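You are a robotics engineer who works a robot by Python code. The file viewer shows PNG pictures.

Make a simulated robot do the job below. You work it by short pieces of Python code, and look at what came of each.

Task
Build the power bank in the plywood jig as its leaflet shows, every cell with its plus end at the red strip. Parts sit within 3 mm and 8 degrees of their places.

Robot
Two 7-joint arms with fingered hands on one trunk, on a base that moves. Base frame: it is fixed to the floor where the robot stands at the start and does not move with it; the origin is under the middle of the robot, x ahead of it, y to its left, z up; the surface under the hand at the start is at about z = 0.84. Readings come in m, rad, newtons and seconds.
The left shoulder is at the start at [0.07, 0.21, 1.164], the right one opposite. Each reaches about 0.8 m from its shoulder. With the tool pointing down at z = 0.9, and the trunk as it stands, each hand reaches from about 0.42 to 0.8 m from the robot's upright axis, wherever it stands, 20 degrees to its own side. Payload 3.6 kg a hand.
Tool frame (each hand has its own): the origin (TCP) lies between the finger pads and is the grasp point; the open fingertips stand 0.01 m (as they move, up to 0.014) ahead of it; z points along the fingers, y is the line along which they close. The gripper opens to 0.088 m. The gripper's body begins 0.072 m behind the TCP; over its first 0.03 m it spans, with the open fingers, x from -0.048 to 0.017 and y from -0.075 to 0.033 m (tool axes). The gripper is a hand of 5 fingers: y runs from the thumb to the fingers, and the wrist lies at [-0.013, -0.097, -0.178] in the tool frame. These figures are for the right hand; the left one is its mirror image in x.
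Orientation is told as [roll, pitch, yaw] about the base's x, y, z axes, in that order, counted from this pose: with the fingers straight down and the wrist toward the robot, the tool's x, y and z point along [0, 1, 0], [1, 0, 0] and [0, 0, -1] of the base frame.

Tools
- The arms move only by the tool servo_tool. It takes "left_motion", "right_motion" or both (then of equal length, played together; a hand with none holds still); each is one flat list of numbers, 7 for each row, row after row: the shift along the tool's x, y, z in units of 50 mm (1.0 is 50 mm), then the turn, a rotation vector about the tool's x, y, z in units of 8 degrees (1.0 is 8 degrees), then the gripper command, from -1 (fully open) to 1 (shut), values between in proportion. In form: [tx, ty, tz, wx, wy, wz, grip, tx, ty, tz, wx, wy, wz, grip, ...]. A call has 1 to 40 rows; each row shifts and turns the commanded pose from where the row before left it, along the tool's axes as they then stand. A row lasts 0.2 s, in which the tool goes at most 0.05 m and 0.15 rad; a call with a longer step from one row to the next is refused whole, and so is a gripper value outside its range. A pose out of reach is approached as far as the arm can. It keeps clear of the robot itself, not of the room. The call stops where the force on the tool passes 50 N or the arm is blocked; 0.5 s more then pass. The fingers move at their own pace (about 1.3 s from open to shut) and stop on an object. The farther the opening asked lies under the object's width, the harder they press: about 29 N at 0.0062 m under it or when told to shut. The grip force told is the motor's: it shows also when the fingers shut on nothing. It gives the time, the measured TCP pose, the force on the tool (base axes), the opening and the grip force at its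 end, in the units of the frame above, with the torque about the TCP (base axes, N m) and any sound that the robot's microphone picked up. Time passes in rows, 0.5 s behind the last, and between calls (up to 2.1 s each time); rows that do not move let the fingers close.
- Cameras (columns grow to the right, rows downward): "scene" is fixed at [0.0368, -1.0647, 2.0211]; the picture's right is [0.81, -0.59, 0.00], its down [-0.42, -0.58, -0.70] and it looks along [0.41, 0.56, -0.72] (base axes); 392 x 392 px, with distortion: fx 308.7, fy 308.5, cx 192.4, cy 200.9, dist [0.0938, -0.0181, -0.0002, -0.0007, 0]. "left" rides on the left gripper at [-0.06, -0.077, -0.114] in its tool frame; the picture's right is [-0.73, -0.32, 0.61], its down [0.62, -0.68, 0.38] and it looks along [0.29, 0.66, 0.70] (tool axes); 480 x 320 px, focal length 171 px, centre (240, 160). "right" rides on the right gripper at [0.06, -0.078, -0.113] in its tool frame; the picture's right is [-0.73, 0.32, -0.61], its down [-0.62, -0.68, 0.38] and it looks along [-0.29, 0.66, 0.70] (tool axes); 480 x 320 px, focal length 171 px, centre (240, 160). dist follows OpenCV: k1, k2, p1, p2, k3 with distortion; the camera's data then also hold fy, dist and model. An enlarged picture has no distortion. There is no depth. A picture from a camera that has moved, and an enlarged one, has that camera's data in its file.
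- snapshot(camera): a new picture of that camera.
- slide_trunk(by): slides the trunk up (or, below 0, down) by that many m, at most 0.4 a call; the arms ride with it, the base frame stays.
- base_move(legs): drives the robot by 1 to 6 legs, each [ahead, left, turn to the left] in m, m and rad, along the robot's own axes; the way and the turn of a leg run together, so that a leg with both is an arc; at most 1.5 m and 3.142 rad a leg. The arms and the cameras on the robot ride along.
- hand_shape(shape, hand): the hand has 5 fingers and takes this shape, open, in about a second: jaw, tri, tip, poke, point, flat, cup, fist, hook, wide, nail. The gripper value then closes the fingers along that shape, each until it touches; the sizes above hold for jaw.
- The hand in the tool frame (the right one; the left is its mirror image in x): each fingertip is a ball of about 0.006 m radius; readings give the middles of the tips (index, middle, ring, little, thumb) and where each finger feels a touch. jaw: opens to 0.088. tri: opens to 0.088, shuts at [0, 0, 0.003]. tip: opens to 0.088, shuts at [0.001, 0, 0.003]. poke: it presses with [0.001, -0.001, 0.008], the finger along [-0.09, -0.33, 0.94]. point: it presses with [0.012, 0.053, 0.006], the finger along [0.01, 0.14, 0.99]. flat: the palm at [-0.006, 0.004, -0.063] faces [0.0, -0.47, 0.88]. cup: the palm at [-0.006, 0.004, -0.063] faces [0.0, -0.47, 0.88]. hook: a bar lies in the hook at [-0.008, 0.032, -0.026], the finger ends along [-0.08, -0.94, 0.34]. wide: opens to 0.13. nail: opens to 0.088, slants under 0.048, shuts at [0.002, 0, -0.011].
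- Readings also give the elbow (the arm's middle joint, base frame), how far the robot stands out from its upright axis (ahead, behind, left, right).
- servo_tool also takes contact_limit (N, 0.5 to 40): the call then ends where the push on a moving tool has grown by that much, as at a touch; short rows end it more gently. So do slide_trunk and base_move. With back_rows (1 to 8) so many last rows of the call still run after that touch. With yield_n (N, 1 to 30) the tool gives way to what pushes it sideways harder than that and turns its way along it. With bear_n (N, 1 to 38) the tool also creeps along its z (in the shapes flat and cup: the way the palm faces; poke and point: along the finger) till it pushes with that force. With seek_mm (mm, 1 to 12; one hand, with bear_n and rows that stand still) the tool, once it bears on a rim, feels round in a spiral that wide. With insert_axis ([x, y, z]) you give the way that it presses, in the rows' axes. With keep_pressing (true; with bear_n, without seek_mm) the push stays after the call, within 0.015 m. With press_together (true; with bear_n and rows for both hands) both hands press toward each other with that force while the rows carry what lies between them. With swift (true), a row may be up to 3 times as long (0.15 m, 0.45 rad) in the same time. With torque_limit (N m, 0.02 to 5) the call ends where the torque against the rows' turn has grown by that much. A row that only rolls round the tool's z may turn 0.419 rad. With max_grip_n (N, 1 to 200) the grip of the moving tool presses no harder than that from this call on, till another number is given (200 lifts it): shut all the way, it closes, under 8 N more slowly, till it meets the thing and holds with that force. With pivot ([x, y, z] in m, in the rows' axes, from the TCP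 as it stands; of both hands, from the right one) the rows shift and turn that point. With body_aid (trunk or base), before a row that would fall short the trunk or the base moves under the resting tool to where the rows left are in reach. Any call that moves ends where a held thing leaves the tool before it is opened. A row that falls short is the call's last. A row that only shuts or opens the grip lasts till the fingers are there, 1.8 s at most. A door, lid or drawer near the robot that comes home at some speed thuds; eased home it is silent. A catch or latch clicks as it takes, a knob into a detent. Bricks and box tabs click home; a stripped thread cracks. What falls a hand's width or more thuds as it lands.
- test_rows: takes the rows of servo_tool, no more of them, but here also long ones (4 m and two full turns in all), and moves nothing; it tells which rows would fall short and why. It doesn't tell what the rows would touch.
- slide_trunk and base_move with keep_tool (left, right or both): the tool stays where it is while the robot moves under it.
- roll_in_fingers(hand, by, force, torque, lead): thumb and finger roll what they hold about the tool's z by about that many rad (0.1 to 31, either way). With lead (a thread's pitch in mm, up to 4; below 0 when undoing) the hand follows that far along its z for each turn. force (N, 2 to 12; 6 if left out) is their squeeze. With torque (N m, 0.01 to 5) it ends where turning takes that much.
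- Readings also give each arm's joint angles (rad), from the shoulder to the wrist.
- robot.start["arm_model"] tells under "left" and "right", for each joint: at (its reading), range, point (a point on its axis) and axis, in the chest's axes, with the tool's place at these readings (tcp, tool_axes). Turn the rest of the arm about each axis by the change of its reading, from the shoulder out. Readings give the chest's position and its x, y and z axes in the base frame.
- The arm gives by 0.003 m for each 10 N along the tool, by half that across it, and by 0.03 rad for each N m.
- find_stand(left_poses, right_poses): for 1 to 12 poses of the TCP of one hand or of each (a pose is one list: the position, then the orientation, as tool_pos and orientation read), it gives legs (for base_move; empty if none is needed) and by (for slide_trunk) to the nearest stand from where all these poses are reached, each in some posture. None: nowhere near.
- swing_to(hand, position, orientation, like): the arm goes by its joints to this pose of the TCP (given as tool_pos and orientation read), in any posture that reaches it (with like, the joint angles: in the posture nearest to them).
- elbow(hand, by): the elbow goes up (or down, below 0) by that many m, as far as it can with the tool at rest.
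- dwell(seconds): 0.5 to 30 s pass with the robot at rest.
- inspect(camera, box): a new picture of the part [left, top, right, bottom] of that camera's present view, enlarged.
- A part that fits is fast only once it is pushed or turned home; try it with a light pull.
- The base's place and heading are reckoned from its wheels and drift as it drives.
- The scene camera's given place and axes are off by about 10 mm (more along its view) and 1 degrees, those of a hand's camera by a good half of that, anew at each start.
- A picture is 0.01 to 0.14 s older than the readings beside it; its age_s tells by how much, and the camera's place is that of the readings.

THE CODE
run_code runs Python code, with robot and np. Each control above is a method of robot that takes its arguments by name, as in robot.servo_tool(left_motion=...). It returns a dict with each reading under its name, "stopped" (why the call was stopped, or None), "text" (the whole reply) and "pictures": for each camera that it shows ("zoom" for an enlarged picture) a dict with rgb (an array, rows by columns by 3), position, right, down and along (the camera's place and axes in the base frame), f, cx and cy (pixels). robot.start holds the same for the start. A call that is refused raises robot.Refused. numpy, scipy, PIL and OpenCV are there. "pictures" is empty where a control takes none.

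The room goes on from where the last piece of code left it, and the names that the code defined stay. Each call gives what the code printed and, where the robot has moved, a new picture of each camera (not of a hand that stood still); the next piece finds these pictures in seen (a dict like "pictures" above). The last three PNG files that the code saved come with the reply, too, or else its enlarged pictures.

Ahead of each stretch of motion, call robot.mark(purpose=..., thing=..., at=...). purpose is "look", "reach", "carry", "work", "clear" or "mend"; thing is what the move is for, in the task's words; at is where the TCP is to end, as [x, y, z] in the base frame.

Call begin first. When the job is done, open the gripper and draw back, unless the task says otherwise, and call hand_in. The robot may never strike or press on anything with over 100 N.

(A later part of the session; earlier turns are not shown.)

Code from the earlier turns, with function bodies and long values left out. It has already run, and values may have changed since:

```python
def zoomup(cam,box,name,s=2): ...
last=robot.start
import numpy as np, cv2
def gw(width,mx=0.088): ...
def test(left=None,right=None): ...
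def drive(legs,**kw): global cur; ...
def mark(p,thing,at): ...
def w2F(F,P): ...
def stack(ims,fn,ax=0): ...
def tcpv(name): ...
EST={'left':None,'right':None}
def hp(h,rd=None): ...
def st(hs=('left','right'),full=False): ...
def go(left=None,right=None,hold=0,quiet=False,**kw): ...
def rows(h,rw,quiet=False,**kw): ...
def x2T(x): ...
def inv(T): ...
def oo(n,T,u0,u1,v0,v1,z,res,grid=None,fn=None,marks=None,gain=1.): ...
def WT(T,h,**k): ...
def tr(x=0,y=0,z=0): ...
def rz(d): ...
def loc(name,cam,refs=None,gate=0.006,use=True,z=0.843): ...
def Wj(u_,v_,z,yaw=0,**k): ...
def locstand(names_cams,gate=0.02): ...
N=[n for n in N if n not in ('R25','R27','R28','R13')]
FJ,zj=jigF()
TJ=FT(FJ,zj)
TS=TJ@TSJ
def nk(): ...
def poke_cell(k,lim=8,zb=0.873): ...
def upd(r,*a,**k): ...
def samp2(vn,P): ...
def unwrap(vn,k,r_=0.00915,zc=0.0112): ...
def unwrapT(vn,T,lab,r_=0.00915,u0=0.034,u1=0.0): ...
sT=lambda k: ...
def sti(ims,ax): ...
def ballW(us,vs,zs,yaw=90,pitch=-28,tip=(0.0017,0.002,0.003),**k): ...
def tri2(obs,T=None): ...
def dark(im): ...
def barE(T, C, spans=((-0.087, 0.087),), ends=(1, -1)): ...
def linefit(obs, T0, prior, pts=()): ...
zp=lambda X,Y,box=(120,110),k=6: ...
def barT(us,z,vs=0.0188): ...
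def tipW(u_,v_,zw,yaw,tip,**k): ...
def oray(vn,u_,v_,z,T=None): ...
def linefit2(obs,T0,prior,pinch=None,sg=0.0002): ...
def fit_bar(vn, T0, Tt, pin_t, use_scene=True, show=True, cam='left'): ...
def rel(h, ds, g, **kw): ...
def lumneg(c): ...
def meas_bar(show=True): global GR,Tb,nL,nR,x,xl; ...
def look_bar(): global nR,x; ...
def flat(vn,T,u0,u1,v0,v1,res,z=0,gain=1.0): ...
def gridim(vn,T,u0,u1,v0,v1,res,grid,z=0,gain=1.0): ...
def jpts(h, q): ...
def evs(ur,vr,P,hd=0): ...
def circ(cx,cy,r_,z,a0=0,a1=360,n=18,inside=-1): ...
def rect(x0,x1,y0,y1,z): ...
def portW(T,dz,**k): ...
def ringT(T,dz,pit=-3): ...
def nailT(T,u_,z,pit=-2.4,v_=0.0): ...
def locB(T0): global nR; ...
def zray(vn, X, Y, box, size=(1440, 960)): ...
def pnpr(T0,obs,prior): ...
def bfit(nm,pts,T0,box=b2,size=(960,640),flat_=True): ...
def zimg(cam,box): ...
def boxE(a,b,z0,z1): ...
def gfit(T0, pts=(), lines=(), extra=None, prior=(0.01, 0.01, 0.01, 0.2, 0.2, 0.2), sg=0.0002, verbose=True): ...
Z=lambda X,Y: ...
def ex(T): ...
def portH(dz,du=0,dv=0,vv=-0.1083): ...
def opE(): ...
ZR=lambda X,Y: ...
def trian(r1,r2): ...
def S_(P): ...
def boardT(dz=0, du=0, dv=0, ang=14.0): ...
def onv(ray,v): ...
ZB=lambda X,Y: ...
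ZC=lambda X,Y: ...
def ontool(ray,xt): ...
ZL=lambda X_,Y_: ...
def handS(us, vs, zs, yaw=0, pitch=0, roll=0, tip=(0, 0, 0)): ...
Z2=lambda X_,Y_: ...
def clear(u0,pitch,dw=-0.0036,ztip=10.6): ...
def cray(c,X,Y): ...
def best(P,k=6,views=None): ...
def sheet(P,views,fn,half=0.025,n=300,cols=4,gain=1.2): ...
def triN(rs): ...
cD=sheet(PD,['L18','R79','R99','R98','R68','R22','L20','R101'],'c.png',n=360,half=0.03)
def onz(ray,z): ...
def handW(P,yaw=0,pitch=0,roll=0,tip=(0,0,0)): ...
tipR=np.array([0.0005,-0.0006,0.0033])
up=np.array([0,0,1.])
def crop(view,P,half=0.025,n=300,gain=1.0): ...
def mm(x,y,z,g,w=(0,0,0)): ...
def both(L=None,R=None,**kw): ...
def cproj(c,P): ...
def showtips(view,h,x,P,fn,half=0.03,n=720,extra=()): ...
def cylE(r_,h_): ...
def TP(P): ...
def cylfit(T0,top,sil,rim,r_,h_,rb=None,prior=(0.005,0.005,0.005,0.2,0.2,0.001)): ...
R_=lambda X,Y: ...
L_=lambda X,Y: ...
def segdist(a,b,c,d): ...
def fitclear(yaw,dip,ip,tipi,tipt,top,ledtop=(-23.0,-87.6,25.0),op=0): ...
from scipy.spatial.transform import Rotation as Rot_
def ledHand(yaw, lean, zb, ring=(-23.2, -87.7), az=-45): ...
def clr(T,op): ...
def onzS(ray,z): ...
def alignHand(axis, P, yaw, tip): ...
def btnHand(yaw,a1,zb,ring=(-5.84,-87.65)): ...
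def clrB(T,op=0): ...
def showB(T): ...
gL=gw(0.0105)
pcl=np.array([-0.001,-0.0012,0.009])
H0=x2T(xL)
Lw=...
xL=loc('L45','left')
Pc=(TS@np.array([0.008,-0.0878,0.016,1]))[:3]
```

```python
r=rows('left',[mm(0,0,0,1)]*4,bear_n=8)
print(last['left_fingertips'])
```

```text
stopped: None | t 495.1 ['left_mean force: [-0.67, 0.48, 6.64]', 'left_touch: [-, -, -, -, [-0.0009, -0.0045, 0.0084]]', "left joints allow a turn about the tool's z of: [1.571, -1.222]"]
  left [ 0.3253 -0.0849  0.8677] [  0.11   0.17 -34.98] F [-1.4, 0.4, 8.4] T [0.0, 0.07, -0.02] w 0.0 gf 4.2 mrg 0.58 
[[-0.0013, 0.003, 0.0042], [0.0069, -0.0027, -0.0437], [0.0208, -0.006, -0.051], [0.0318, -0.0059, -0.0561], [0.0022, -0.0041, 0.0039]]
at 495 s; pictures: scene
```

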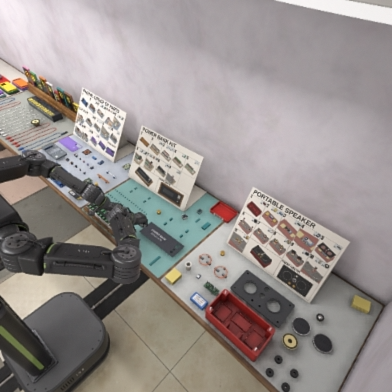

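```python
D={'L18':dict(fl=(97,114),fr=(226,112),nr=(235,216),nl=(96,218),bnl=(99,281),bnr=(234,279)),
   'R79':dict(fl=(106,111),fr=(236,118),nr=(228,212),nl=(88,206),bnl=(91,273),bnr=(226,281)),
   'R98':dict(fl=(168,97),fr=(267,146),nr=(169,218),nl=(68,167),bnr=(169,286)),
   'R22':dict(fl=(177,81),fr=(271,150),nr=(161,239),nl=(68,163),bnr=(162,287))}
DP={}
for k in ['fl','fr','nr','nl','bnl','bnr']:
    P,e=triN([cray(cD[v],*D[v][k]) for v in D if k in D[v]]); DP[k]=P; print(k,np.round(w2F(FJ,P)*1000,1),e)
n_=np.linalg.norm
print('len',n_(DP['fl']-DP['nl']),n_(DP['fr']-DP['nr']),'wid',n_(DP['fl']-DP['fr']),n_(DP['nl']-DP['nr']),'h',n_(DP['nr']-DP['bnr']),n_(DP['nl']-DP['bnl']))
Pd=(DP['fl']+DP['fr']+DP['nl']+DP['nr'])/4; du=(DP['fl']+DP['fr']-DP['nl']-DP['nr']); dv_=(DP['fl']-DP['fr']+DP['nl']-DP['nr'])
yawD=np.degrees((np.arctan2(du[1],du[0])+np.arctan2(dv_[1],dv_[0])-np.pi/2)/2)-10.47; print(w2F(FJ,Pd),yawD)
evs(-0.478,-0.004,[('right','pick%d'%y_,0.259,-0.289,0.855,y_,0) for y_ in(-19,-109,71)]+[('right','place%d'%y_,0.019,-0.088,0.882,y_,0) for y_ in(0,-90,90)]+[('left','pickL',0.259,-0.289,0.855,-109,0)],0)
Tf=TS@tr(0,0,0.0095)
a=oo('R121',TS,0.0,0.04,-0.106,-0.07,0.0095,0.00005,grid=0.002,gain=1.8); b=oo('L39',TS,0.0,0.04,-0.106,-0.07,0.0095,0.00005,grid=0.002,gain=1.8)
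stack([a,b],'a.png',1)
```

```text
fl [ 276.1 -280.5  853.7] [0.1  0.18 0.09 0.07]
fr [ 268.4 -301.2  853.8] [0.11 0.2  0.16 0.08]
nr [ 244.  -292.7  853.9] [0.2  0.37 0.12 0.31]
nl [ 252.1 -271.8  853.2] [0.13 0.1  0.05 0.02]
bnl [ 252.2 -271.9  838.9] [0.05 0.05]
bnr [ 244.1 -292.6  839.6] [0.27 0.36 0.13 0.52]
len 0.025511368946147098 0.02581511062609516 wid 0.022096471751925594 0.022443308778564805 h 0.014294986128987717 0.01431797865111234
[ 0.2602 -0.2865  0.8536] -20.246123372319513
(-0.478, -0.004, 0) pick-19 0.46 | pick-109 -- | pick71 -- | place0 0.25 | place-90 0.05 | place90 0.62 | pickL --
at 495 s; pictures: a.png
```

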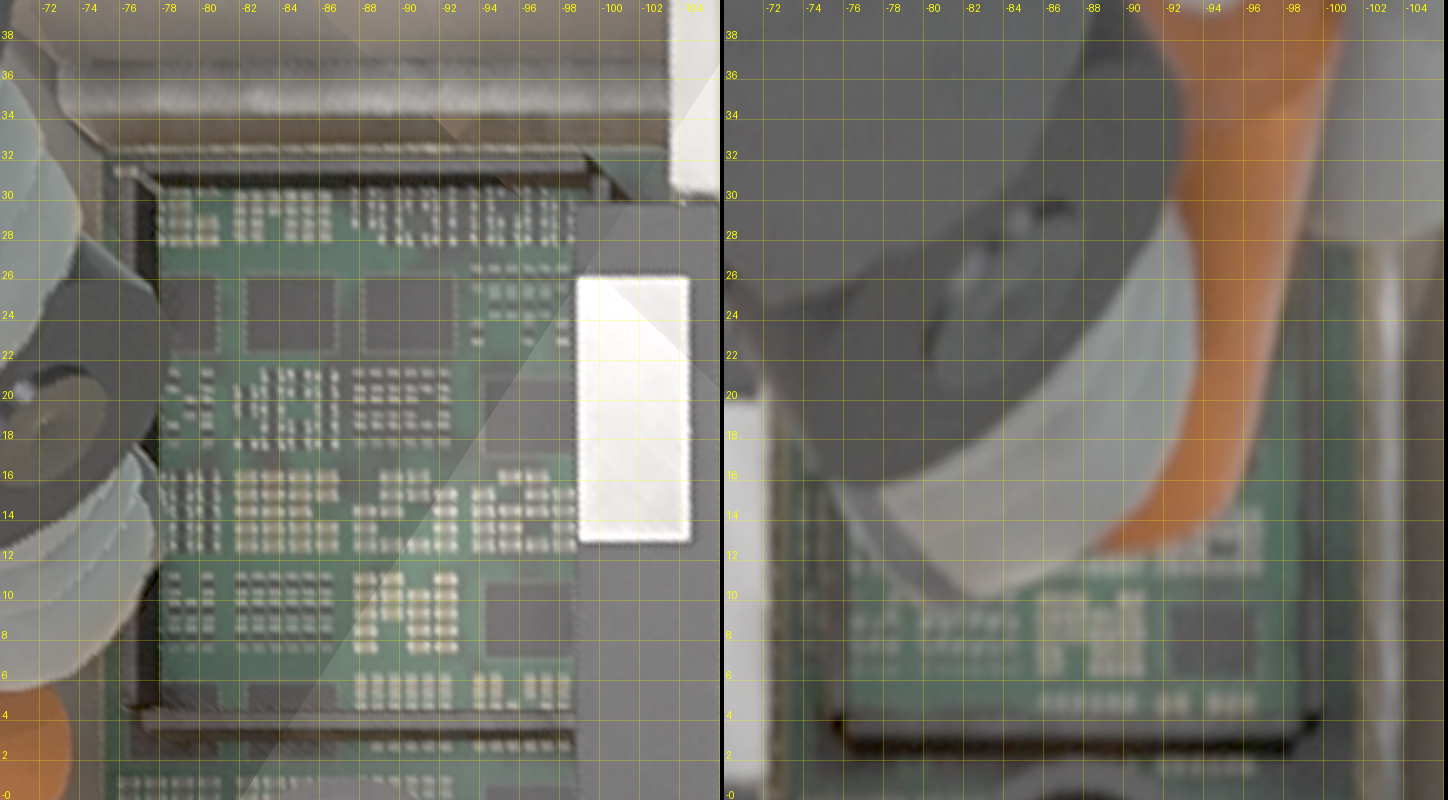

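```python
TD=TP(Pd)@rz(yawD)
DE=boxE(0.0127,0.011,0,-0.0143)
xL=hp('left').copy(); H0=x2T(xL); H0[2,3]+=0.035
gD=gw(0.036); gL=gw(0.012)
r=rows('left',[mm(0,0,-4,1),mm(0,0,-10,1),mm(0,0,-14,1)],quiet=True)
nR='R%d'%nk(); xR=loc(nR,'right'); EST['right']=xR
Lw=[Wj(0.008,-0.06,0.915,-47,g=1,v=0.025,b=0.015),Wj(0.0,0.05,0.94,-50,g=gL,v=0.035)]
Rw=[Wj(0.20,-0.275,0.905,-15,g=gD,v=0.04,b=0.03),WT(handW(Pd+0.012*up,yawD,0,0,tipR),'right',g=gD,v=0.025,b=0.005)]
t_=test(left=Lw,right=Rw)
mark('reach','display',Pd)
r=go(left=Lw,right=Rw,hold=1)
nR='R%d'%nk(); xR=loc(nR,'right'); print(nR)
print(np.round(inv(x2T(xR))@TD,4), last['right_fingertips'])
cR=showtips(nR,'right',xR,Pd,'a.png',half=0.03,n=900,extra=[(TD,DE)])
```

```text
R123 tracks (101, 627) dv [ 0.76 -0.16 -0.59 -1.01 -2.28  0.46]
  view-cmd mm/deg [-1.11 -1.68  0.2  -0.37 -0.16 -0.06]  view-read [ 0.32 -1.26 -0.4  -0.19 -0.04 -0.04]
rows 9 right hand would fall short: row 9 (row 9: the arm is stretched; short by 0.004 m and 0.0 rad; the last pose is in reach with the trunk moved by -0.05 m; with body_aid the robot looks for a place from which the rows are in reach)
left fingertips at the last pose, as now bent (base frame): [[0.288, 0.056, 0.936], [0.288, 0.066, 0.98], [0.294, 0.079, 0.987], [0.299, 0.088, 0.992], [0.283, 0.063, 0.936]]
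right fingertips at the last pose, as now bent (base frame): [[0.642, -0.211, 0.865], [0.615, -0.215, 0.908], [0.61, -0.228, 0.915], [0.608, -0.237, 0.92], [0.595, -0.205, 0.865]]
stopped: None | t 499.2 ['right hand out of reach, approached as far as the arm can: row 9 (row 9: the arm is stretched; short by 0.005 m and 0.0 rad)', "left joints allow a turn about the tool's z of: [2.094, -2.793]", "right joints allow a turn about the tool's z of: [0.0, -0.175]"]
  left [0.2888 0.0475 0.9421] [  0.29   0.11 -39.22] F [0.4, 0.3, 0.2] T [-0.02, 0.01, 0.0] w 0.0121 gf 0.0 mrg 0.51 
  right [ 0.6036 -0.231   0.8661] [-0.46  1.26 -9.37] F [-0.2, 0.0, -0.5] T [0.03, -0.02, 0.0] w 0.0347 gf 0.0 mrg -0.03 
  err mm/deg left [-0.69 -0.85  2.1   0.29  0.11  0.31]
  err mm/deg right [-3.43  4.96 -2.83 -0.46  1.26  0.41]
R124 tracks (13, 41) dv [-0.7  -0.89 -0.03  0.06  0.11 -0.5 ]
  view-cmd mm/deg [-3.41  3.28 -1.74 -0.43  1.33  0.35]  view-read [ 0.02 -1.68  1.09  0.03  0.06 -0.06]
R124
[[-0.0063  1.     -0.0074 -0.0021]
 [ 0.9997  0.0062 -0.0231  0.0036]
 [-0.0231 -0.0076 -0.9997  0.0135]
 [ 0.      0.      0.      1.    ]] [[-0.0004, 0.024, 0.003], [-0.0064, -0.0028, -0.04], [-0.0209, -0.0055, -0.047], [-0.0298, -0.0072, -0.052], [0.0006, -0.0239, 0.0035]]
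at 499 s; pictures: scene, right, left, a.png
```

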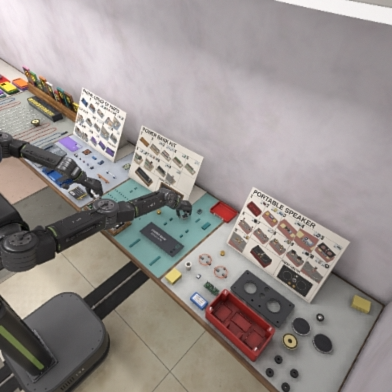

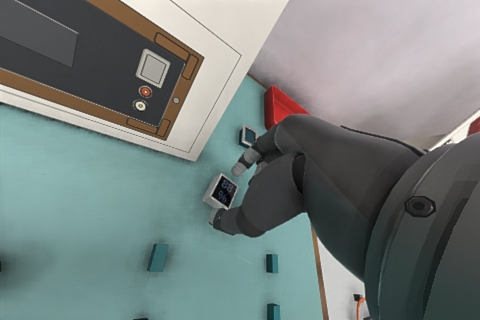

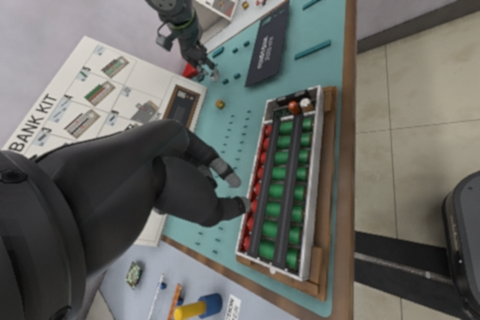

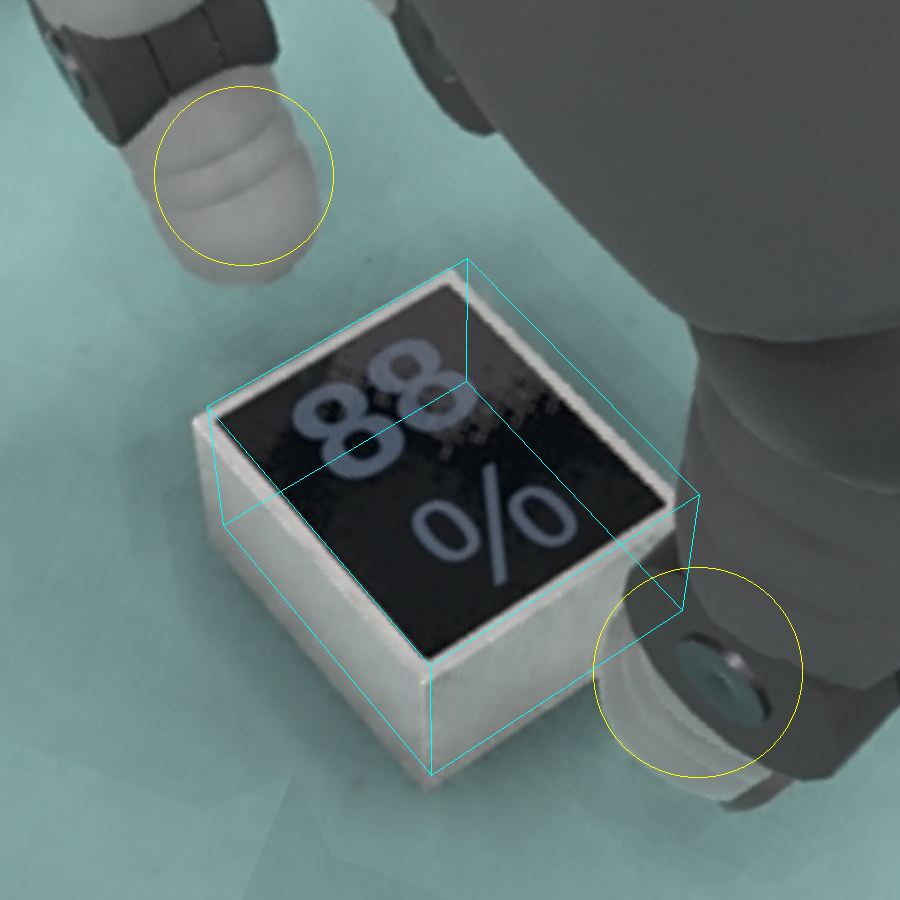

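```python
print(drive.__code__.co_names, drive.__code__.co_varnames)
evs(-0.448,-0.004,[('right','pick',0.259,-0.289,0.853,-20,0),('right','place',0.019,-0.088,0.882,0,0),('right','press',0.012,-0.088,0.878,20,0),('right','lid',0.09,-0.30,0.85,2,0),('right','lidP',0,0,0.873,0,0)],0)
mark('reach','display',Pd)
r=drive([[0.03,0,0]],keep_tool='right')
nR='R%d'%nk()
locstand([(nR,'right'),('L46','left')])
xR=tcpv(nR); xL=tcpv('L46'); print(nR)
print(np.round(inv(x2T(xR))@TD,4), last['right_fingertips'])
cR=showtips(nR,'right',xR,Pd,'a.png',half=0.03,n=900,extra=[(TD,DE)])
```

```text
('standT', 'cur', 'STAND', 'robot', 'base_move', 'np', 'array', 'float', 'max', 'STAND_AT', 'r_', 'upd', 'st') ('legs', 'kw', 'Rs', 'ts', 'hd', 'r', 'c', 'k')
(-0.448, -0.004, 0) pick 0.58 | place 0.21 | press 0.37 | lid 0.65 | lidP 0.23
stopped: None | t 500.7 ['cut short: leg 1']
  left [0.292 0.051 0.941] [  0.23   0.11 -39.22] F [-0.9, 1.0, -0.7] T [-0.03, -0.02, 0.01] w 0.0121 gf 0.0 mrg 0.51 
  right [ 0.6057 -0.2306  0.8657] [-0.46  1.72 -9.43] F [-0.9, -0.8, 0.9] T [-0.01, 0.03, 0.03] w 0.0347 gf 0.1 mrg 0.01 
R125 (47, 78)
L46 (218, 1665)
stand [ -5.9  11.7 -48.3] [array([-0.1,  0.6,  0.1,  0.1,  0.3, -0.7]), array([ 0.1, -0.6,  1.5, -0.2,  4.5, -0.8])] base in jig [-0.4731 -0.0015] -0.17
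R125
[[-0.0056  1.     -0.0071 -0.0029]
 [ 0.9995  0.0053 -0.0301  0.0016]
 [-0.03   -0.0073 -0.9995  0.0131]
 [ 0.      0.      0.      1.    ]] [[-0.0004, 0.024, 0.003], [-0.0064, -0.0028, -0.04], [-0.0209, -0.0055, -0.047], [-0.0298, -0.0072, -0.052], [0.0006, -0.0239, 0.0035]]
at 501 s; pictures: scene, a.png
```

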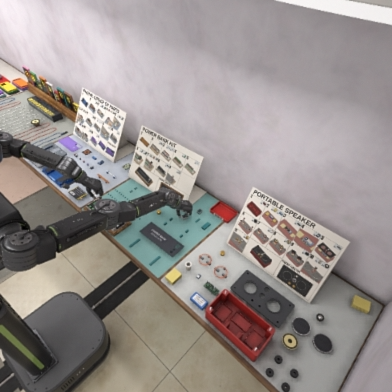

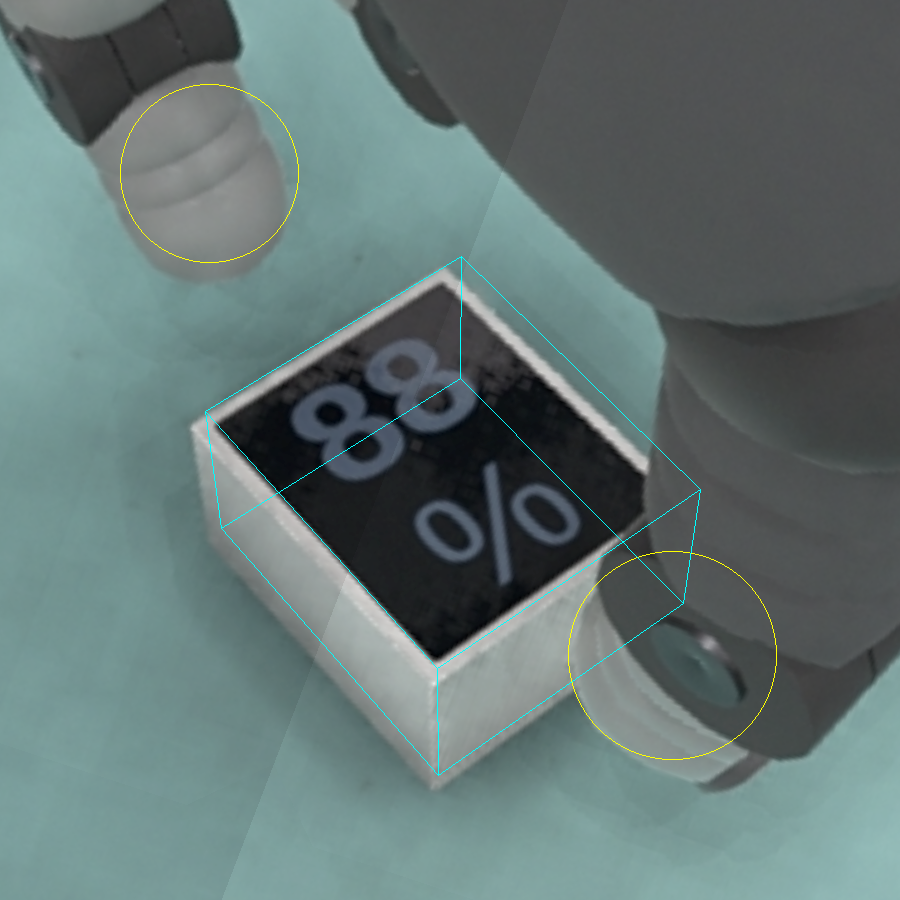

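```python
print(r['text'])
```

```text
time_s: 500.7
left_tool_pos: [0.2906, 0.0613, 0.941]
left_orientation: [0.004, 0.002, -0.637]
left_ft_force: [-0.9, 1.0, -0.7]
left_wrist_torque: [-0.03, -0.02, 0.01]
left_width: 0.0121
left_finger_force: 0.0
left_shape: tip
left_fingertips: [[-0.0017, 0.0107, 0.003], [0.007, -0.0028, -0.0401], [0.0217, -0.0056, -0.0459], [0.0308, -0.0073, -0.0516], [-0.0001, -0.0128, 0.002]]
left_joint angles: [1.264, 0.866, -1.6, 2.002, 1.035, -0.778, 0.415]
left_elbow: [0.0149, 0.3753, 1.1662]
right_tool_pos: [0.6173, -0.2051, 0.8657]
right_orientation: [-0.008, 0.03, -0.117]
right_ft_force: [-0.9, -0.8, 0.9]
right_wrist_torque: [-0.01, 0.03, 0.03]
right_width: 0.0347
right_finger_force: 0.1
right_shape: tip
right_fingertips: [[-0.0004, 0.024, 0.003], [-0.0064, -0.0028, -0.04], [-0.0209, -0.0055, -0.047], [-0.0298, -0.0072, -0.052], [0.0006, -0.0239, 0.0035]]
right_joint angles: [1.269, 0.045, -1.599, 0.045, 1.237, -0.707, 0.548]
right_elbow: [0.2386, -0.2114, 1.1409]
trunk travel left (down, up): [-0.767, 0.173]
robot x, y, heading: [-0.1605, -0.0999, 0.228]
stands out: [0.781, 0.267, 0.45, 0.336]
chest position: [-0.1476, -0.1425, 1.2351]
chest axes: [[0.9732, 0.23, -0.0046], [-0.2297, 0.9727, 0.0336], [0.0122, -0.0317, 0.9994]]
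cut short: leg 1
at 501 s; pictures: none, as the robot has not moved
```

```python
EST['right']=xR
r=rel('right',[(-6,-0.5,2),(-12,-1,3),(-7,-1,1)],gD)
r=drive([[0.027,0,0]])
nR='R%d'%nk()
locstand([(nR,'right'),('L47','left')])
xR=tcpv(nR); xL=tcpv('L47'); print(nR)
print(np.round(inv(x2T(xR))@TD,4), last['right_fingertips'])
cR=showtips(nR,'right',xR,Pd,'a.png',half=0.03,n=900,extra=[(TD,DE)])
```

```text
stopped: None | t 501.5 ['right hand out of reach, approached as far as the arm can: row 1 (row 1: joint 4 at its end (1 is at the shoulder); short by 0.005 m and 0.0 rad)', "right joints allow a turn about the tool's z of: [0.0, -0.349]"]
  right [ 0.6016 -0.2261  0.8651] [-0.52  1.89 -8.67] F [-0.3, -0.1, 0.6] T [-0.03, 0.01, 0.01] w 0.0347 gf 0.0 mrg -0.04 
stopped: None | t 503.3 []
  left [0.3167 0.0534 0.9425] [  0.57  -0.11 -38.98] F [0.4, 0.5, -0.6] T [-0.01, -0.04, -0.04] w 0.0121 gf 0.0 mrg 0.50 
  right [ 0.6311 -0.2272  0.8669] [-0.46  2.01 -9.7 ] F [0.2, 0.1, -0.4] T [0.01, 0.01, -0.02] w 0.0354 gf 0.1 mrg 0.00 
R126 (10, 40)
L47 (189, 1316)
stand [ -6.3   8.4 -46.3] [array([-0.1,  0.6,  0.4, -0.2,  0.1, -0.1]), array([ 0.1, -0.6,  0.4,  0.9,  1.6, -1.4])] base in jig [-0.4479 -0.0075] 0.0
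R126
[[-0.0042  0.9999 -0.0102 -0.0106]
 [ 0.9994  0.0038 -0.0344 -0.021 ]
 [-0.0344 -0.0103 -0.9994  0.0133]
 [ 0.      0.      0.      1.    ]] [[-0.0004, 0.024, 0.003], [-0.0064, -0.0028, -0.04], [-0.0209, -0.0055, -0.047], [-0.0298, -0.0072, -0.052], [-0.0003, -0.0248, 0.0028]]
at 503 s; pictures: scene, right, left, a.png
```

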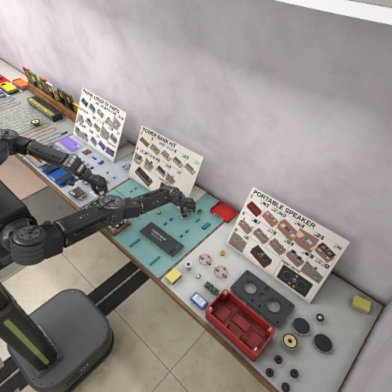

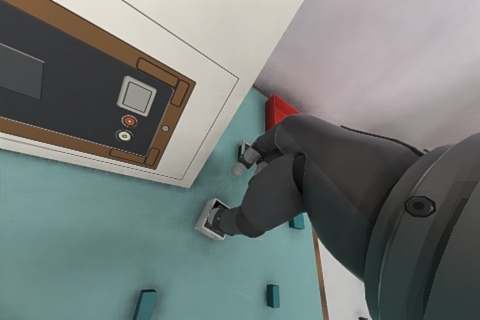

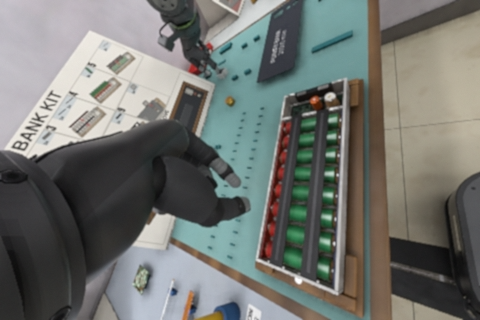

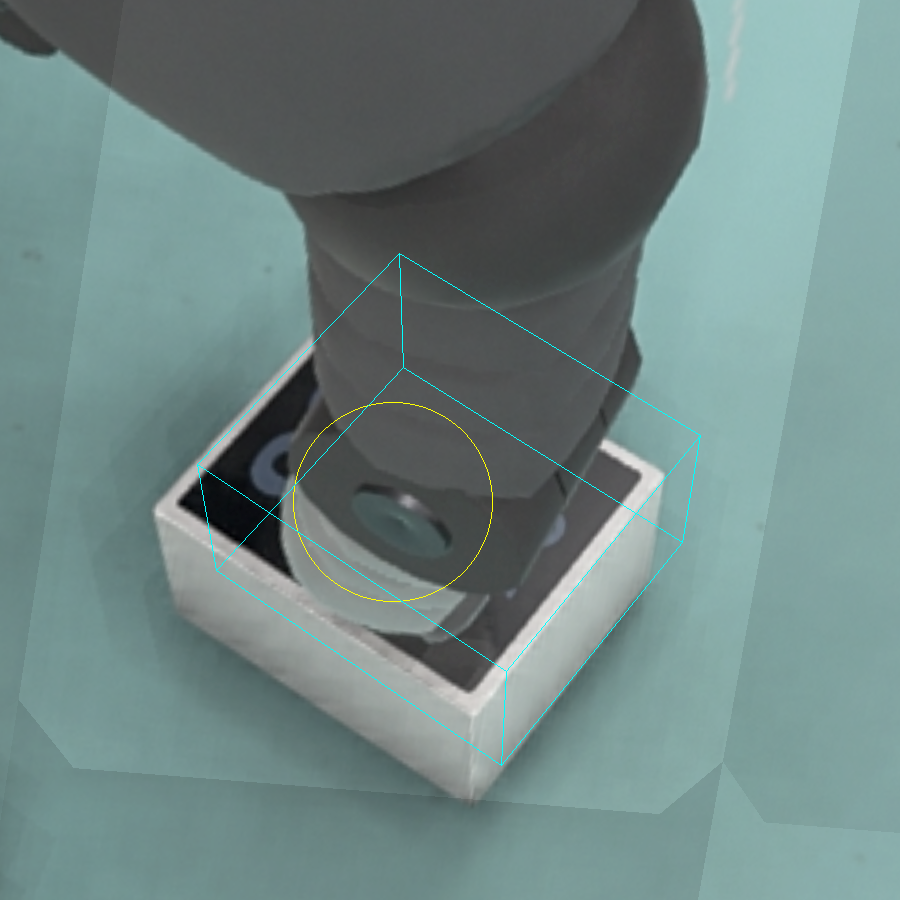

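```python
print(last['right_joint angles'], last['right_tool_pos'], last['right_orientation'])
def tst(rw):
    t=robot.test_rows(right_motion=[float(v) for r_ in rw for v in r_]); print(t['text'].split('\n')[0][:400])
tst([mm(0,0,-10,gD),mm(0,0,-10,gD)])
tst([mm(0,0,-10,gD),mm(0,0,-10,gD),mm(-10,-20,0,gD)])
tst([mm(-10,-20,-5,gD)])
tst([mm(-10,-40,-10,gD)])
tst([mm(0,3,-10,gD),mm(0,-3,-10,gD),mm(-10,-20,0,gD)])
am=robot.start['arm_model']['right']
def fk(q):
    T=np.eye(4)
    for i in range(7):
        R=Rot_.from_rotvec(np.array(am['axis'][i])*(q[i]-am['at'][i])).as_matrix(); p=np.array(am['point'][i]); M=np.eye(4); M[:3,:3]=R; M[:3,3]=p-R@p; T=T@M
    return T
q0=np.array(last['right_joint angles'])
for q4 in (0.035,0.1,0.2,0.3,0.4,0.5,0.7):
    q=q0.copy(); q[3]=q4; wpt=(fk(np.r_[q[:5],am['at'][5:]])@np.r_[am['point'][5],1])[:3]; print(q4,np.linalg.norm(wpt-np.array(am['point'][1])))
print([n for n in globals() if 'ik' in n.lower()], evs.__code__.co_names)
```

```text
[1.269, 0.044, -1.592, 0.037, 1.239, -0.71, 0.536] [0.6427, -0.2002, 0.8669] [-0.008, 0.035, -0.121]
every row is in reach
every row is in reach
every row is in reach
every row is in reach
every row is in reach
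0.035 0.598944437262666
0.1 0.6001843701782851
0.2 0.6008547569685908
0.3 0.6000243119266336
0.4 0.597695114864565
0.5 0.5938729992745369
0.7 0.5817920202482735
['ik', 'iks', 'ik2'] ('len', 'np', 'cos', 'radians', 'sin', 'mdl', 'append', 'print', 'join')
at 503 s; pictures: scene
```

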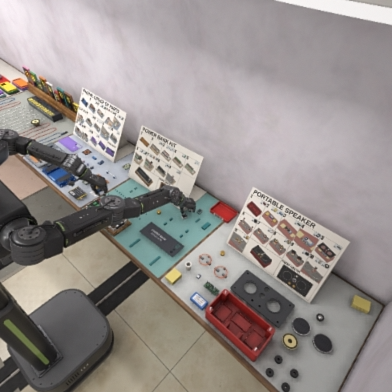

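```python
EST['right']=xR
r=rows('right',[mm(-4,-10,-10,gD),mm(-5,-12,0,gD)])
print(last['right_joint angles'])
```

```text
stopped: None | t 505.3 ["right joints allow a turn about the tool's z of: [0.524, -0.524]"]
  right [ 0.6044 -0.2349  0.88  ] [-0.29  1.26 -9.47] F [-0.1, 1.0, 0.3] T [0.01, 0.0, -0.03] w 0.0354 gf 0.0 mrg 0.54 
[1.332, 0.436, -1.723, 0.848, 0.962, -0.871, 1.082]
at 505 s; pictures: scene, right
```

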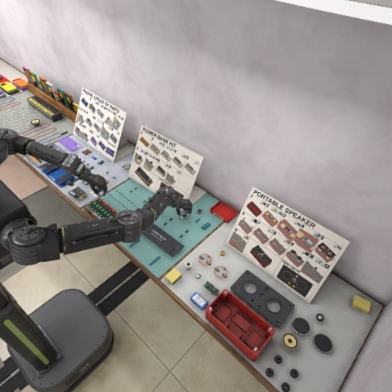

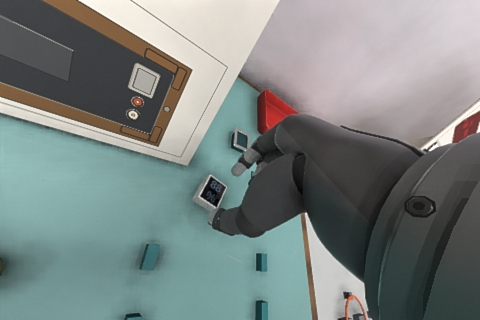

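```python
for n_ in ['R124','R125','R126']:
    if n_ in N: N.remove(n_)
nR='R%d'%nk(); xR=loc(nR,'right'); print(nR)
print(np.round(inv(x2T(xR))@TD,4))
cR=showtips(nR,'right',xR,Pd,'a.png',half=0.025,n=1000,extra=[(TD,DE)])
```

```text
R127 tracks (10, 41) dv [ 0.44  0.3   0.27  0.35 -0.36 -0.64]
  view-cmd mm/deg [-0.39 -1.69 -0.34 -0.12 -0.01 -0.11]  view-read [-0.39 -1.69 -0.34 -0.12 -0.01 -0.11]
R127
[[-0.0037  1.     -0.007   0.0018]
 [ 0.9998  0.0035 -0.0219  0.0028]
 [-0.0218 -0.0071 -0.9997  0.026 ]
 [ 0.      0.      0.      1.    ]]
at 505 s; pictures: a.png
```

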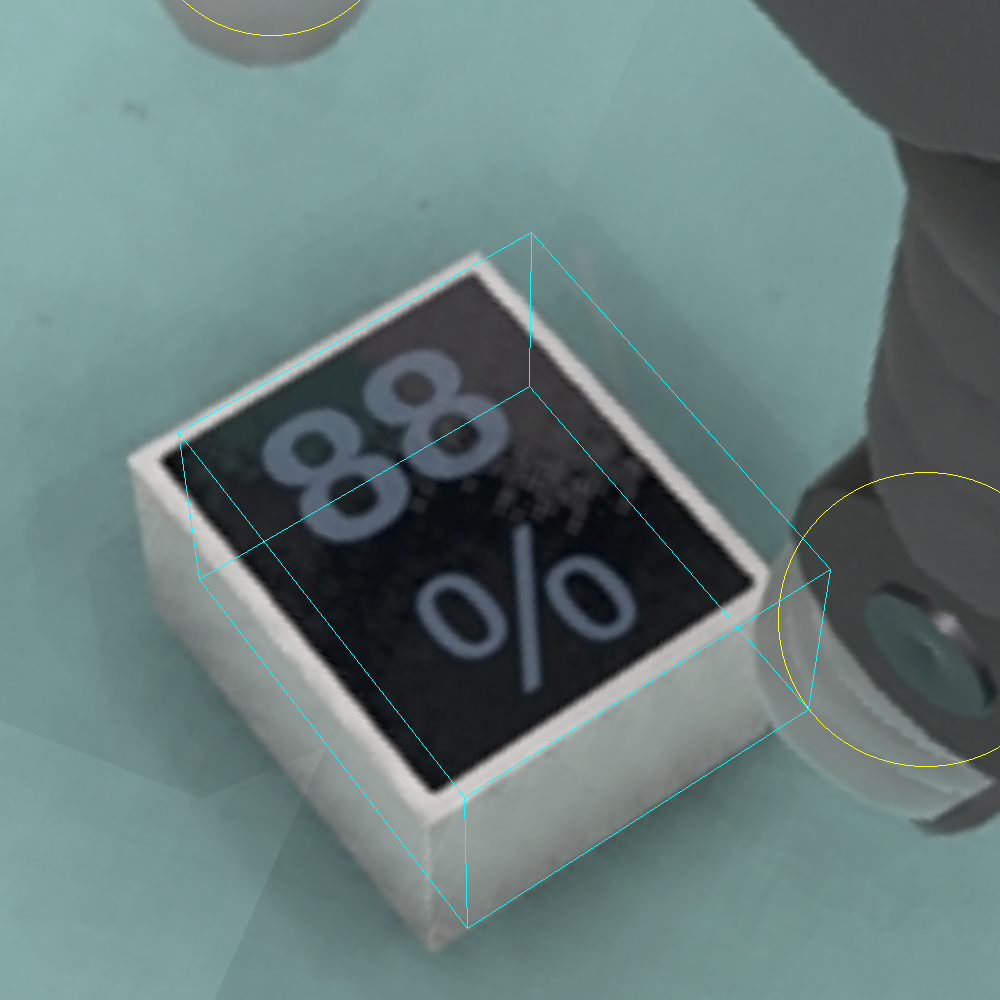

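```python
da,db,dh=0.0126,0.0109,0.0143
DE=boxE(da,db,0,-dh)
pts=[(R_(126,459),(da,db,0)),(R_(476,250),(da,-db,0)),(R_(777,577),(-da,-db,0)),(R_(430,822),(-da,db,0)),(R_(434,954),(-da,db,-dh)),(R_(155,612),(da,db,-dh))]
TDv=gfit(TD,pts,prior=(0.01,0.01,0.0008,0.005,0.005,0.1)); print(np.round(inv(TD)@TDv,4))
G=inv(x2T(xR))@TDv; print(np.round(G,4))
cR=showtips(nR,'right',xR,Pd,'a.png',half=0.025,n=1000,extra=[(TDv,DE)])
```

```text
pt res [0.26 0.16 0.33 0.15 0.22 0.18] line res [] extra []
 sd [0.29 0.19 0.55 0.26 0.26 0.32]
[[ 0.9993 -0.0382  0.0011  0.0002]
 [ 0.0382  0.9993  0.0008  0.0028]
 [-0.0012 -0.0007  1.      0.0004]
 [ 0.      0.      0.      1.    ]]
[[ 0.0345  0.9994 -0.0063  0.0046]
 [ 0.9992 -0.0347 -0.0207  0.003 ]
 [-0.0209 -0.0056 -0.9998  0.0256]
 [ 0.      0.      0.      1.    ]]
at 505 s; pictures: a.png
```

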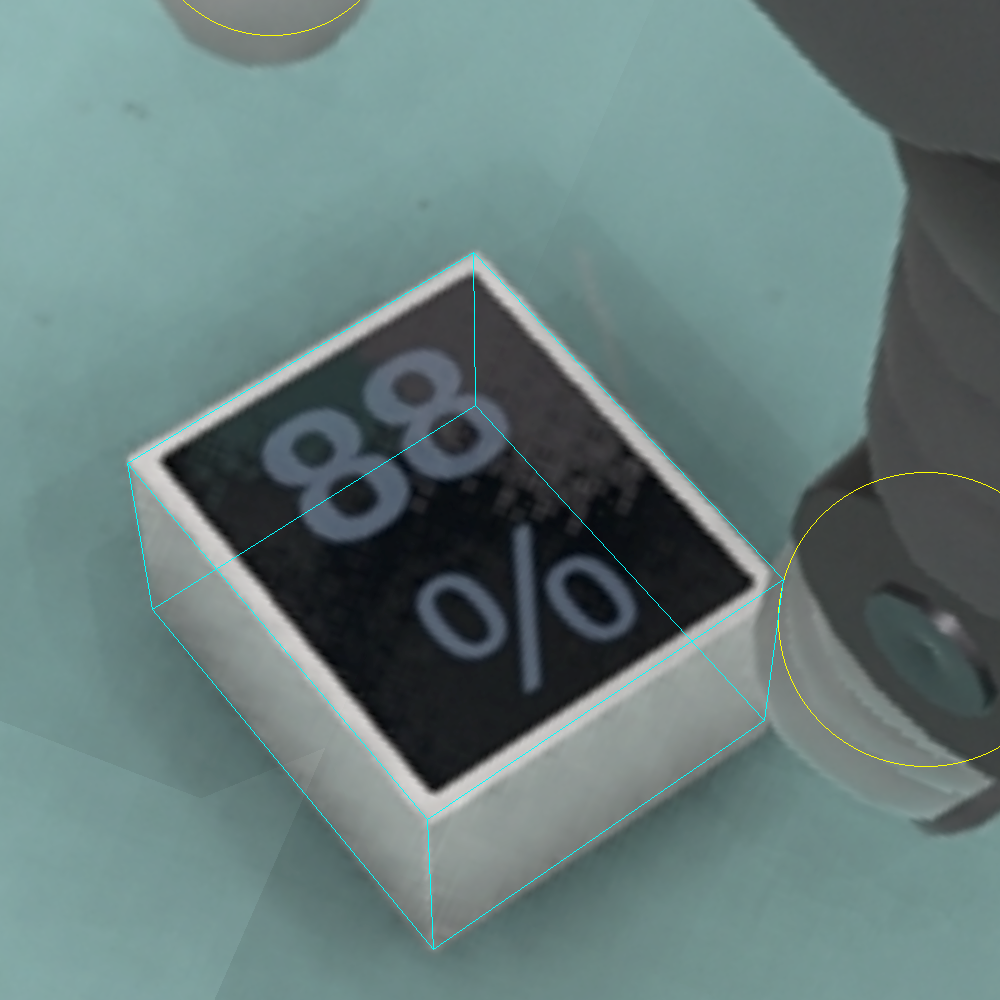

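```python
EST['right']=xR
yD=yawD+2.2
Hg=handW(TDv[:3,3],yD,0,0,(0.0002,-0.0005,0.0003))
Hh=Hg.copy(); Hh[2,3]+=0.014
mark('reach','display',Hg[:3,3])
Rw=[WT(Hh,'right',g=gD,v=0.006,b=0.002),WT(Hg,'right',g=gD,v=0.005,b=0.001)]
t_=test(right=Rw)
if 'every row' in t_['text']:
    r=go(right=Rw)
    nR='R%d'%nk(); xR=loc(nR,'right'); print(nR); N.remove(nR)
    print(np.round(inv(x2T(xR))@TDv,4), last['right_fingertips'])
    cR=showtips(nR,'right',xR,TDv[:3,3],'a.png',half=0.025,n=1000,extra=[(TDv,DE)])
```

```text
rows 7 every row is in reach
right fingertips at the last pose, as now bent (base frame): [[0.644, -0.207, 0.851], [0.617, -0.212, 0.893], [0.613, -0.226, 0.9], [0.611, -0.234, 0.905], [0.596, -0.203, 0.85]]
stopped: None | t 507.2 ["right joints allow a turn about the tool's z of: [0.524, -0.349]"]
  right [ 0.6086 -0.2317  0.8544] [-0.06  0.34 -7.64] F [0.1, -0.1, 0.2] T [0.02, 0.01, 0.0] w 0.0354 gf 0.0 mrg 0.64 
  err mm/deg right [ 0.99  1.18  0.11 -0.06  0.34 -0.06]
R128 tracks (18, 53) dv [ 0.79 -1.69  0.35  0.12 -0.03 -0.41]
  view-cmd mm/deg [ 1.54 -0.93 -0.41  0.02  0.43 -0.01]  view-read [ 0.54 -2.11 -0.51  0.08  0.09  0.05]
R128
[[-0.0001  1.      0.0011  0.0009]
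 [ 1.      0.0001 -0.0064 -0.0021]
 [-0.0064  0.0011 -1.     -0.0001]
 [ 0.      0.      0.      1.    ]] [[-0.0004, 0.024, 0.003], [-0.0064, -0.0028, -0.04], [-0.0209, -0.0055, -0.047], [-0.0298, -0.0072, -0.052], [-0.0003, -0.0248, 0.0028]]
at 507 s; pictures: scene, right, a.png
```

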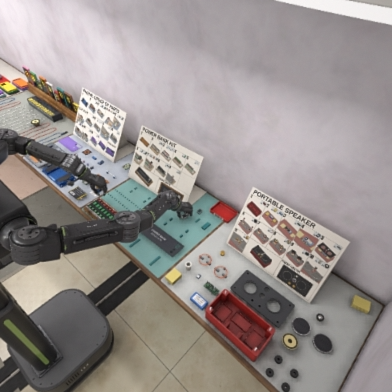

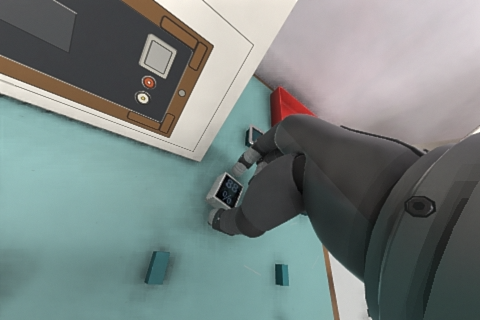

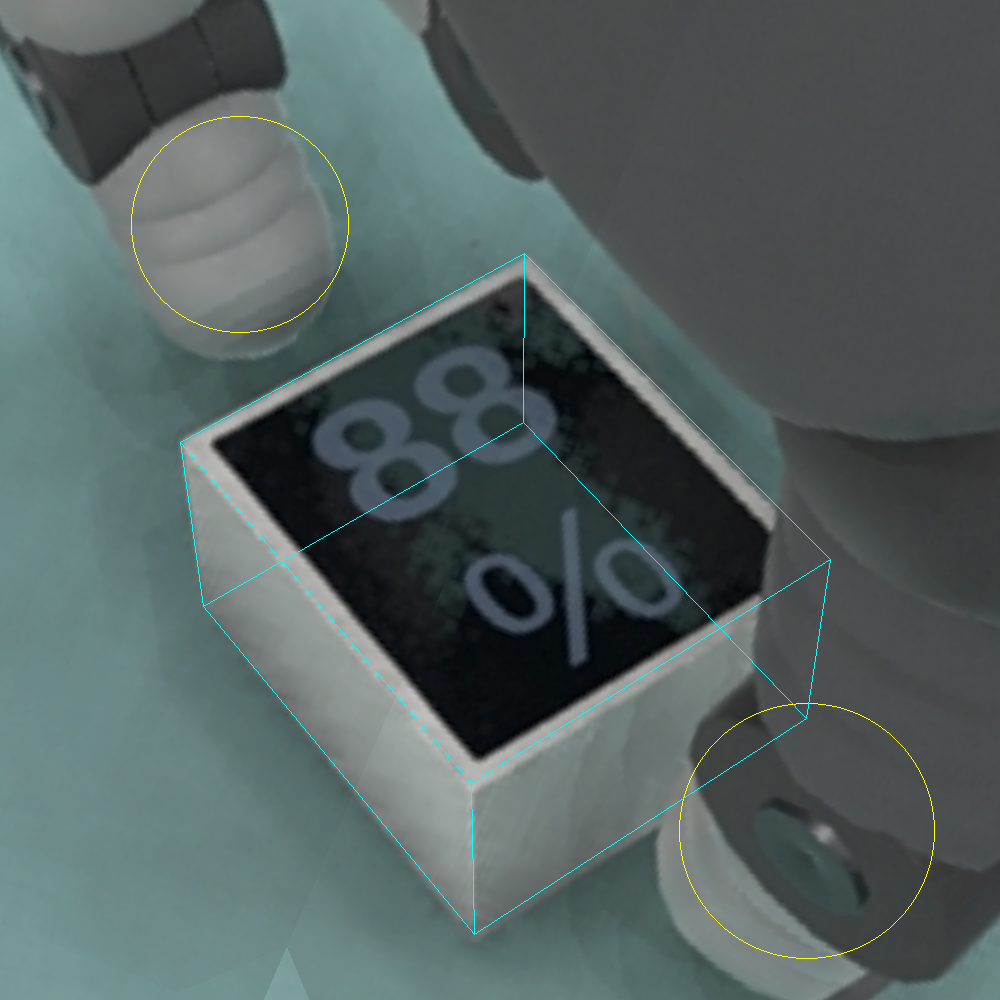

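```python
r=rows('right',[mm(0.6,-1.1,-0.1,gw(0.031)),mm(0,0,0,1)],max_grip_n=3.5)
nR='R%d'%nk(); xR=loc(nR,'right'); print(nR); N.remove(nR)
print(np.round(inv(x2T(xR))@TDv,4), last['right_fingertips'])
cR=showtips(nR,'right',xR,TDv[:3,3],'a.png',half=0.025,n=1000,extra=[(TDv,DE)])
```

```text
stopped: None | t 508.6 ['right_touch: [[0.0012, 0.0134, 0.0033], -, -, -, [0.0001, -0.0122, 0.003]]', "right joints allow a turn about the tool's z of: [0.524, -0.349]"]
  right [ 0.6089 -0.2316  0.8534] [-0.06  0.34 -7.64] F [0.1, 0.0, 0.6] T [-0.04, 0.02, -0.01] w 0.0208 gf 3.7 mrg 0.63 
R129 tracks (17, 53) dv [ 0.13 -1.36 -0.41 -0.05 -0.07 -0.33]
  view-cmd mm/deg [-0.99 -0.75  1.06  0.05 -0.08  0.07]  view-read [-0.99 -0.75  1.06  0.05 -0.08  0.07]
R129
[[-0.0005  1.      0.0007 -0.0004]
 [ 1.      0.0005 -0.0034 -0.0007]
 [-0.0034  0.0007 -1.      0.0005]
 [ 0.      0.      0.      1.    ]] [[0.0004, 0.0182, 0.0033], [-0.0075, -0.0032, -0.0428], [-0.0212, -0.0066, -0.049], [-0.0313, -0.0069, -0.0541], [0.0005, -0.017, 0.0032]]
at 509 s; pictures: scene, right, a.png
```

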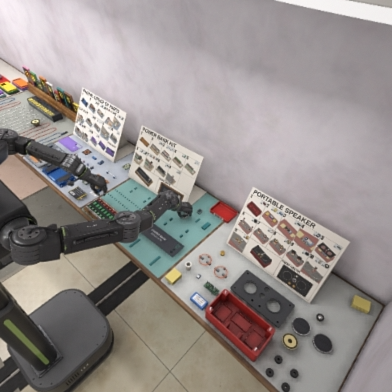

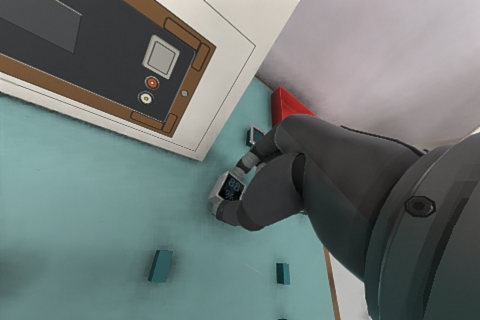

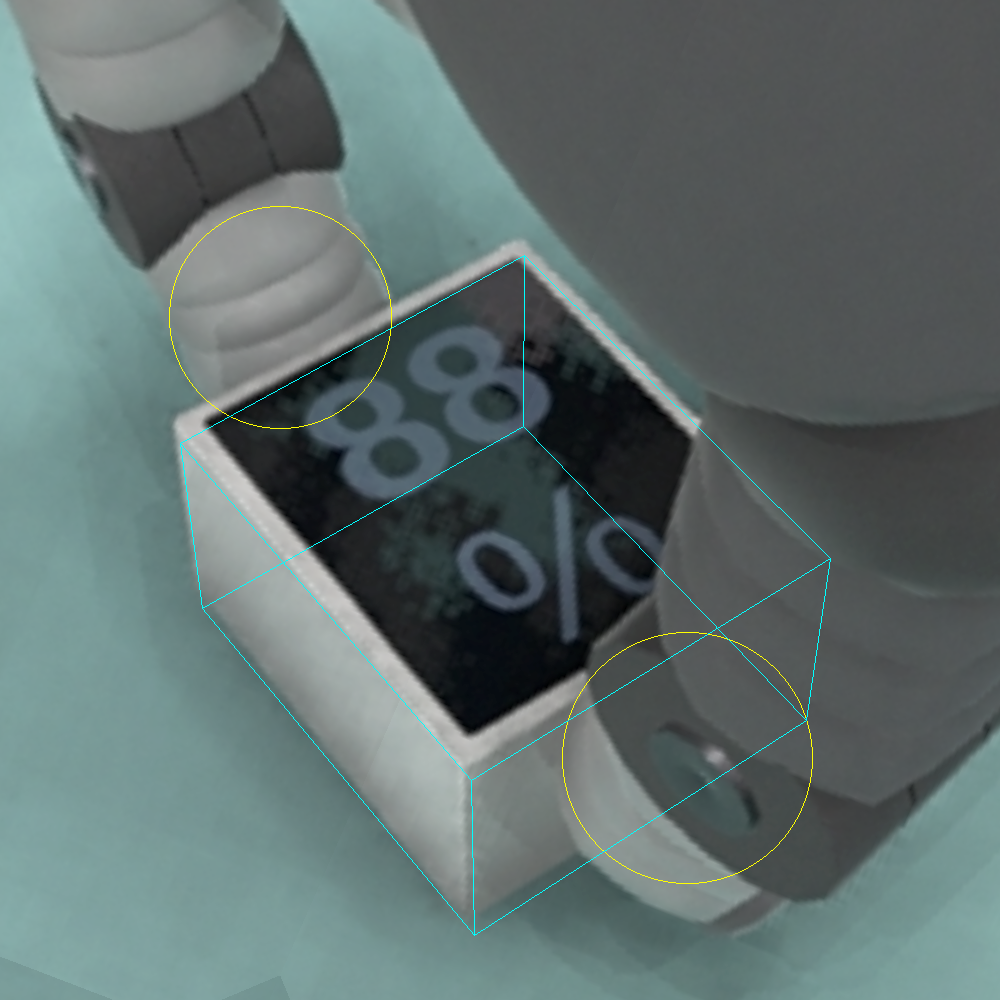

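```python
import inspect as _i
import dis
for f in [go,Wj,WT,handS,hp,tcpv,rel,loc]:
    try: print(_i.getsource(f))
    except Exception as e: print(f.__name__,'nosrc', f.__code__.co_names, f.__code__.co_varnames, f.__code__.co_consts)
print(np.round(TDv,4)); print(np.round(TS,4)); print(np.round(TJ,4))
st()
```

```text
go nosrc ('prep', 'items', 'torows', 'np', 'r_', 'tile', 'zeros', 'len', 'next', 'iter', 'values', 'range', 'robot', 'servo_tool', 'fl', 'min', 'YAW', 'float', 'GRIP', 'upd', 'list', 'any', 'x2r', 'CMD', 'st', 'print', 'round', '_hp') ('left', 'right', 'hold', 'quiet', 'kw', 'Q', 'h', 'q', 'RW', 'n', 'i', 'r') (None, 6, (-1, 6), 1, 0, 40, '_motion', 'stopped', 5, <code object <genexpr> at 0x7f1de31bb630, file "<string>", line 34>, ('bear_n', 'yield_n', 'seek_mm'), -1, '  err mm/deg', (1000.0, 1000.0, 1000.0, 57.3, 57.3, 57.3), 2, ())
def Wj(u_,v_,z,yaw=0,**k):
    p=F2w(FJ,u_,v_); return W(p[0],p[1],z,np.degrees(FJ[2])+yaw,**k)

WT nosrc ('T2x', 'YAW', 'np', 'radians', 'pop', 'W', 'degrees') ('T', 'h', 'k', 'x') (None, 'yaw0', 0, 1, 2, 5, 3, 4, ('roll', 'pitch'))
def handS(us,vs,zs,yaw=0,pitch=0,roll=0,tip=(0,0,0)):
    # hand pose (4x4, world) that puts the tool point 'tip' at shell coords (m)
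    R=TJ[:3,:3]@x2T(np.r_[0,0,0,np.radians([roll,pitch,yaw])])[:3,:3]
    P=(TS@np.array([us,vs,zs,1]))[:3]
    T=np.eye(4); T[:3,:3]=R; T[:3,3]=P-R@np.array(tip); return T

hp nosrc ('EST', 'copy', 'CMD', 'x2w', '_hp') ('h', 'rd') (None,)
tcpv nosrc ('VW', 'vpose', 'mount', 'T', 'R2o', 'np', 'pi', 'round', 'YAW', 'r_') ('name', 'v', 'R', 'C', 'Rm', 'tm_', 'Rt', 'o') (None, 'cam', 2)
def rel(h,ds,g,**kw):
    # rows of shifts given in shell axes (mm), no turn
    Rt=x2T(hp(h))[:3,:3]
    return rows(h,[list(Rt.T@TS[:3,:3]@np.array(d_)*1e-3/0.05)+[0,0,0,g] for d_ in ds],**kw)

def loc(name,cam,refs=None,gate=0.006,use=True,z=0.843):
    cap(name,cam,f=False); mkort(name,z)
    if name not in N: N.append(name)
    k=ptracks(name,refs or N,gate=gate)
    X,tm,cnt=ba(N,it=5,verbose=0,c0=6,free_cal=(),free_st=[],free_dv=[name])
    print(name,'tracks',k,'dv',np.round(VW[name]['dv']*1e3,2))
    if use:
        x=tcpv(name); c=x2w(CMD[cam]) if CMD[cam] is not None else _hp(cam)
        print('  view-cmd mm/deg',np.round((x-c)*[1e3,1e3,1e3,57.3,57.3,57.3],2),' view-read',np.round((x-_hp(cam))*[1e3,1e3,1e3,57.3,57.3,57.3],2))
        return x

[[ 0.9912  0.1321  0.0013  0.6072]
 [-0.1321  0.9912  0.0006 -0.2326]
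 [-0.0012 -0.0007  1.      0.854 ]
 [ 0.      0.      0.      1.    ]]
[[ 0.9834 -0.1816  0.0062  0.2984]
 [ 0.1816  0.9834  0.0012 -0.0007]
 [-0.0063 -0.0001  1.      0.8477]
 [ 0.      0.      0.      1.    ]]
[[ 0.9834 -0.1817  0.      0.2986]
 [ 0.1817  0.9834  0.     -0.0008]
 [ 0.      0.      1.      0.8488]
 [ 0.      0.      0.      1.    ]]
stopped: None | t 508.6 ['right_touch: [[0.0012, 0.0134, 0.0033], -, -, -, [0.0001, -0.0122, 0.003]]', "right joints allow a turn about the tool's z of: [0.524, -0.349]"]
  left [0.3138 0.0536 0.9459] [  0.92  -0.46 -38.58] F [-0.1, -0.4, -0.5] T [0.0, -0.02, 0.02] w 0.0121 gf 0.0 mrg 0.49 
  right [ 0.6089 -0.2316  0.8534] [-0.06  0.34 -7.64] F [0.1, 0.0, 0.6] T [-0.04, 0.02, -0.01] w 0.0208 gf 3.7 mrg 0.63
at 509 s; pictures: none, as the robot has not moved
```

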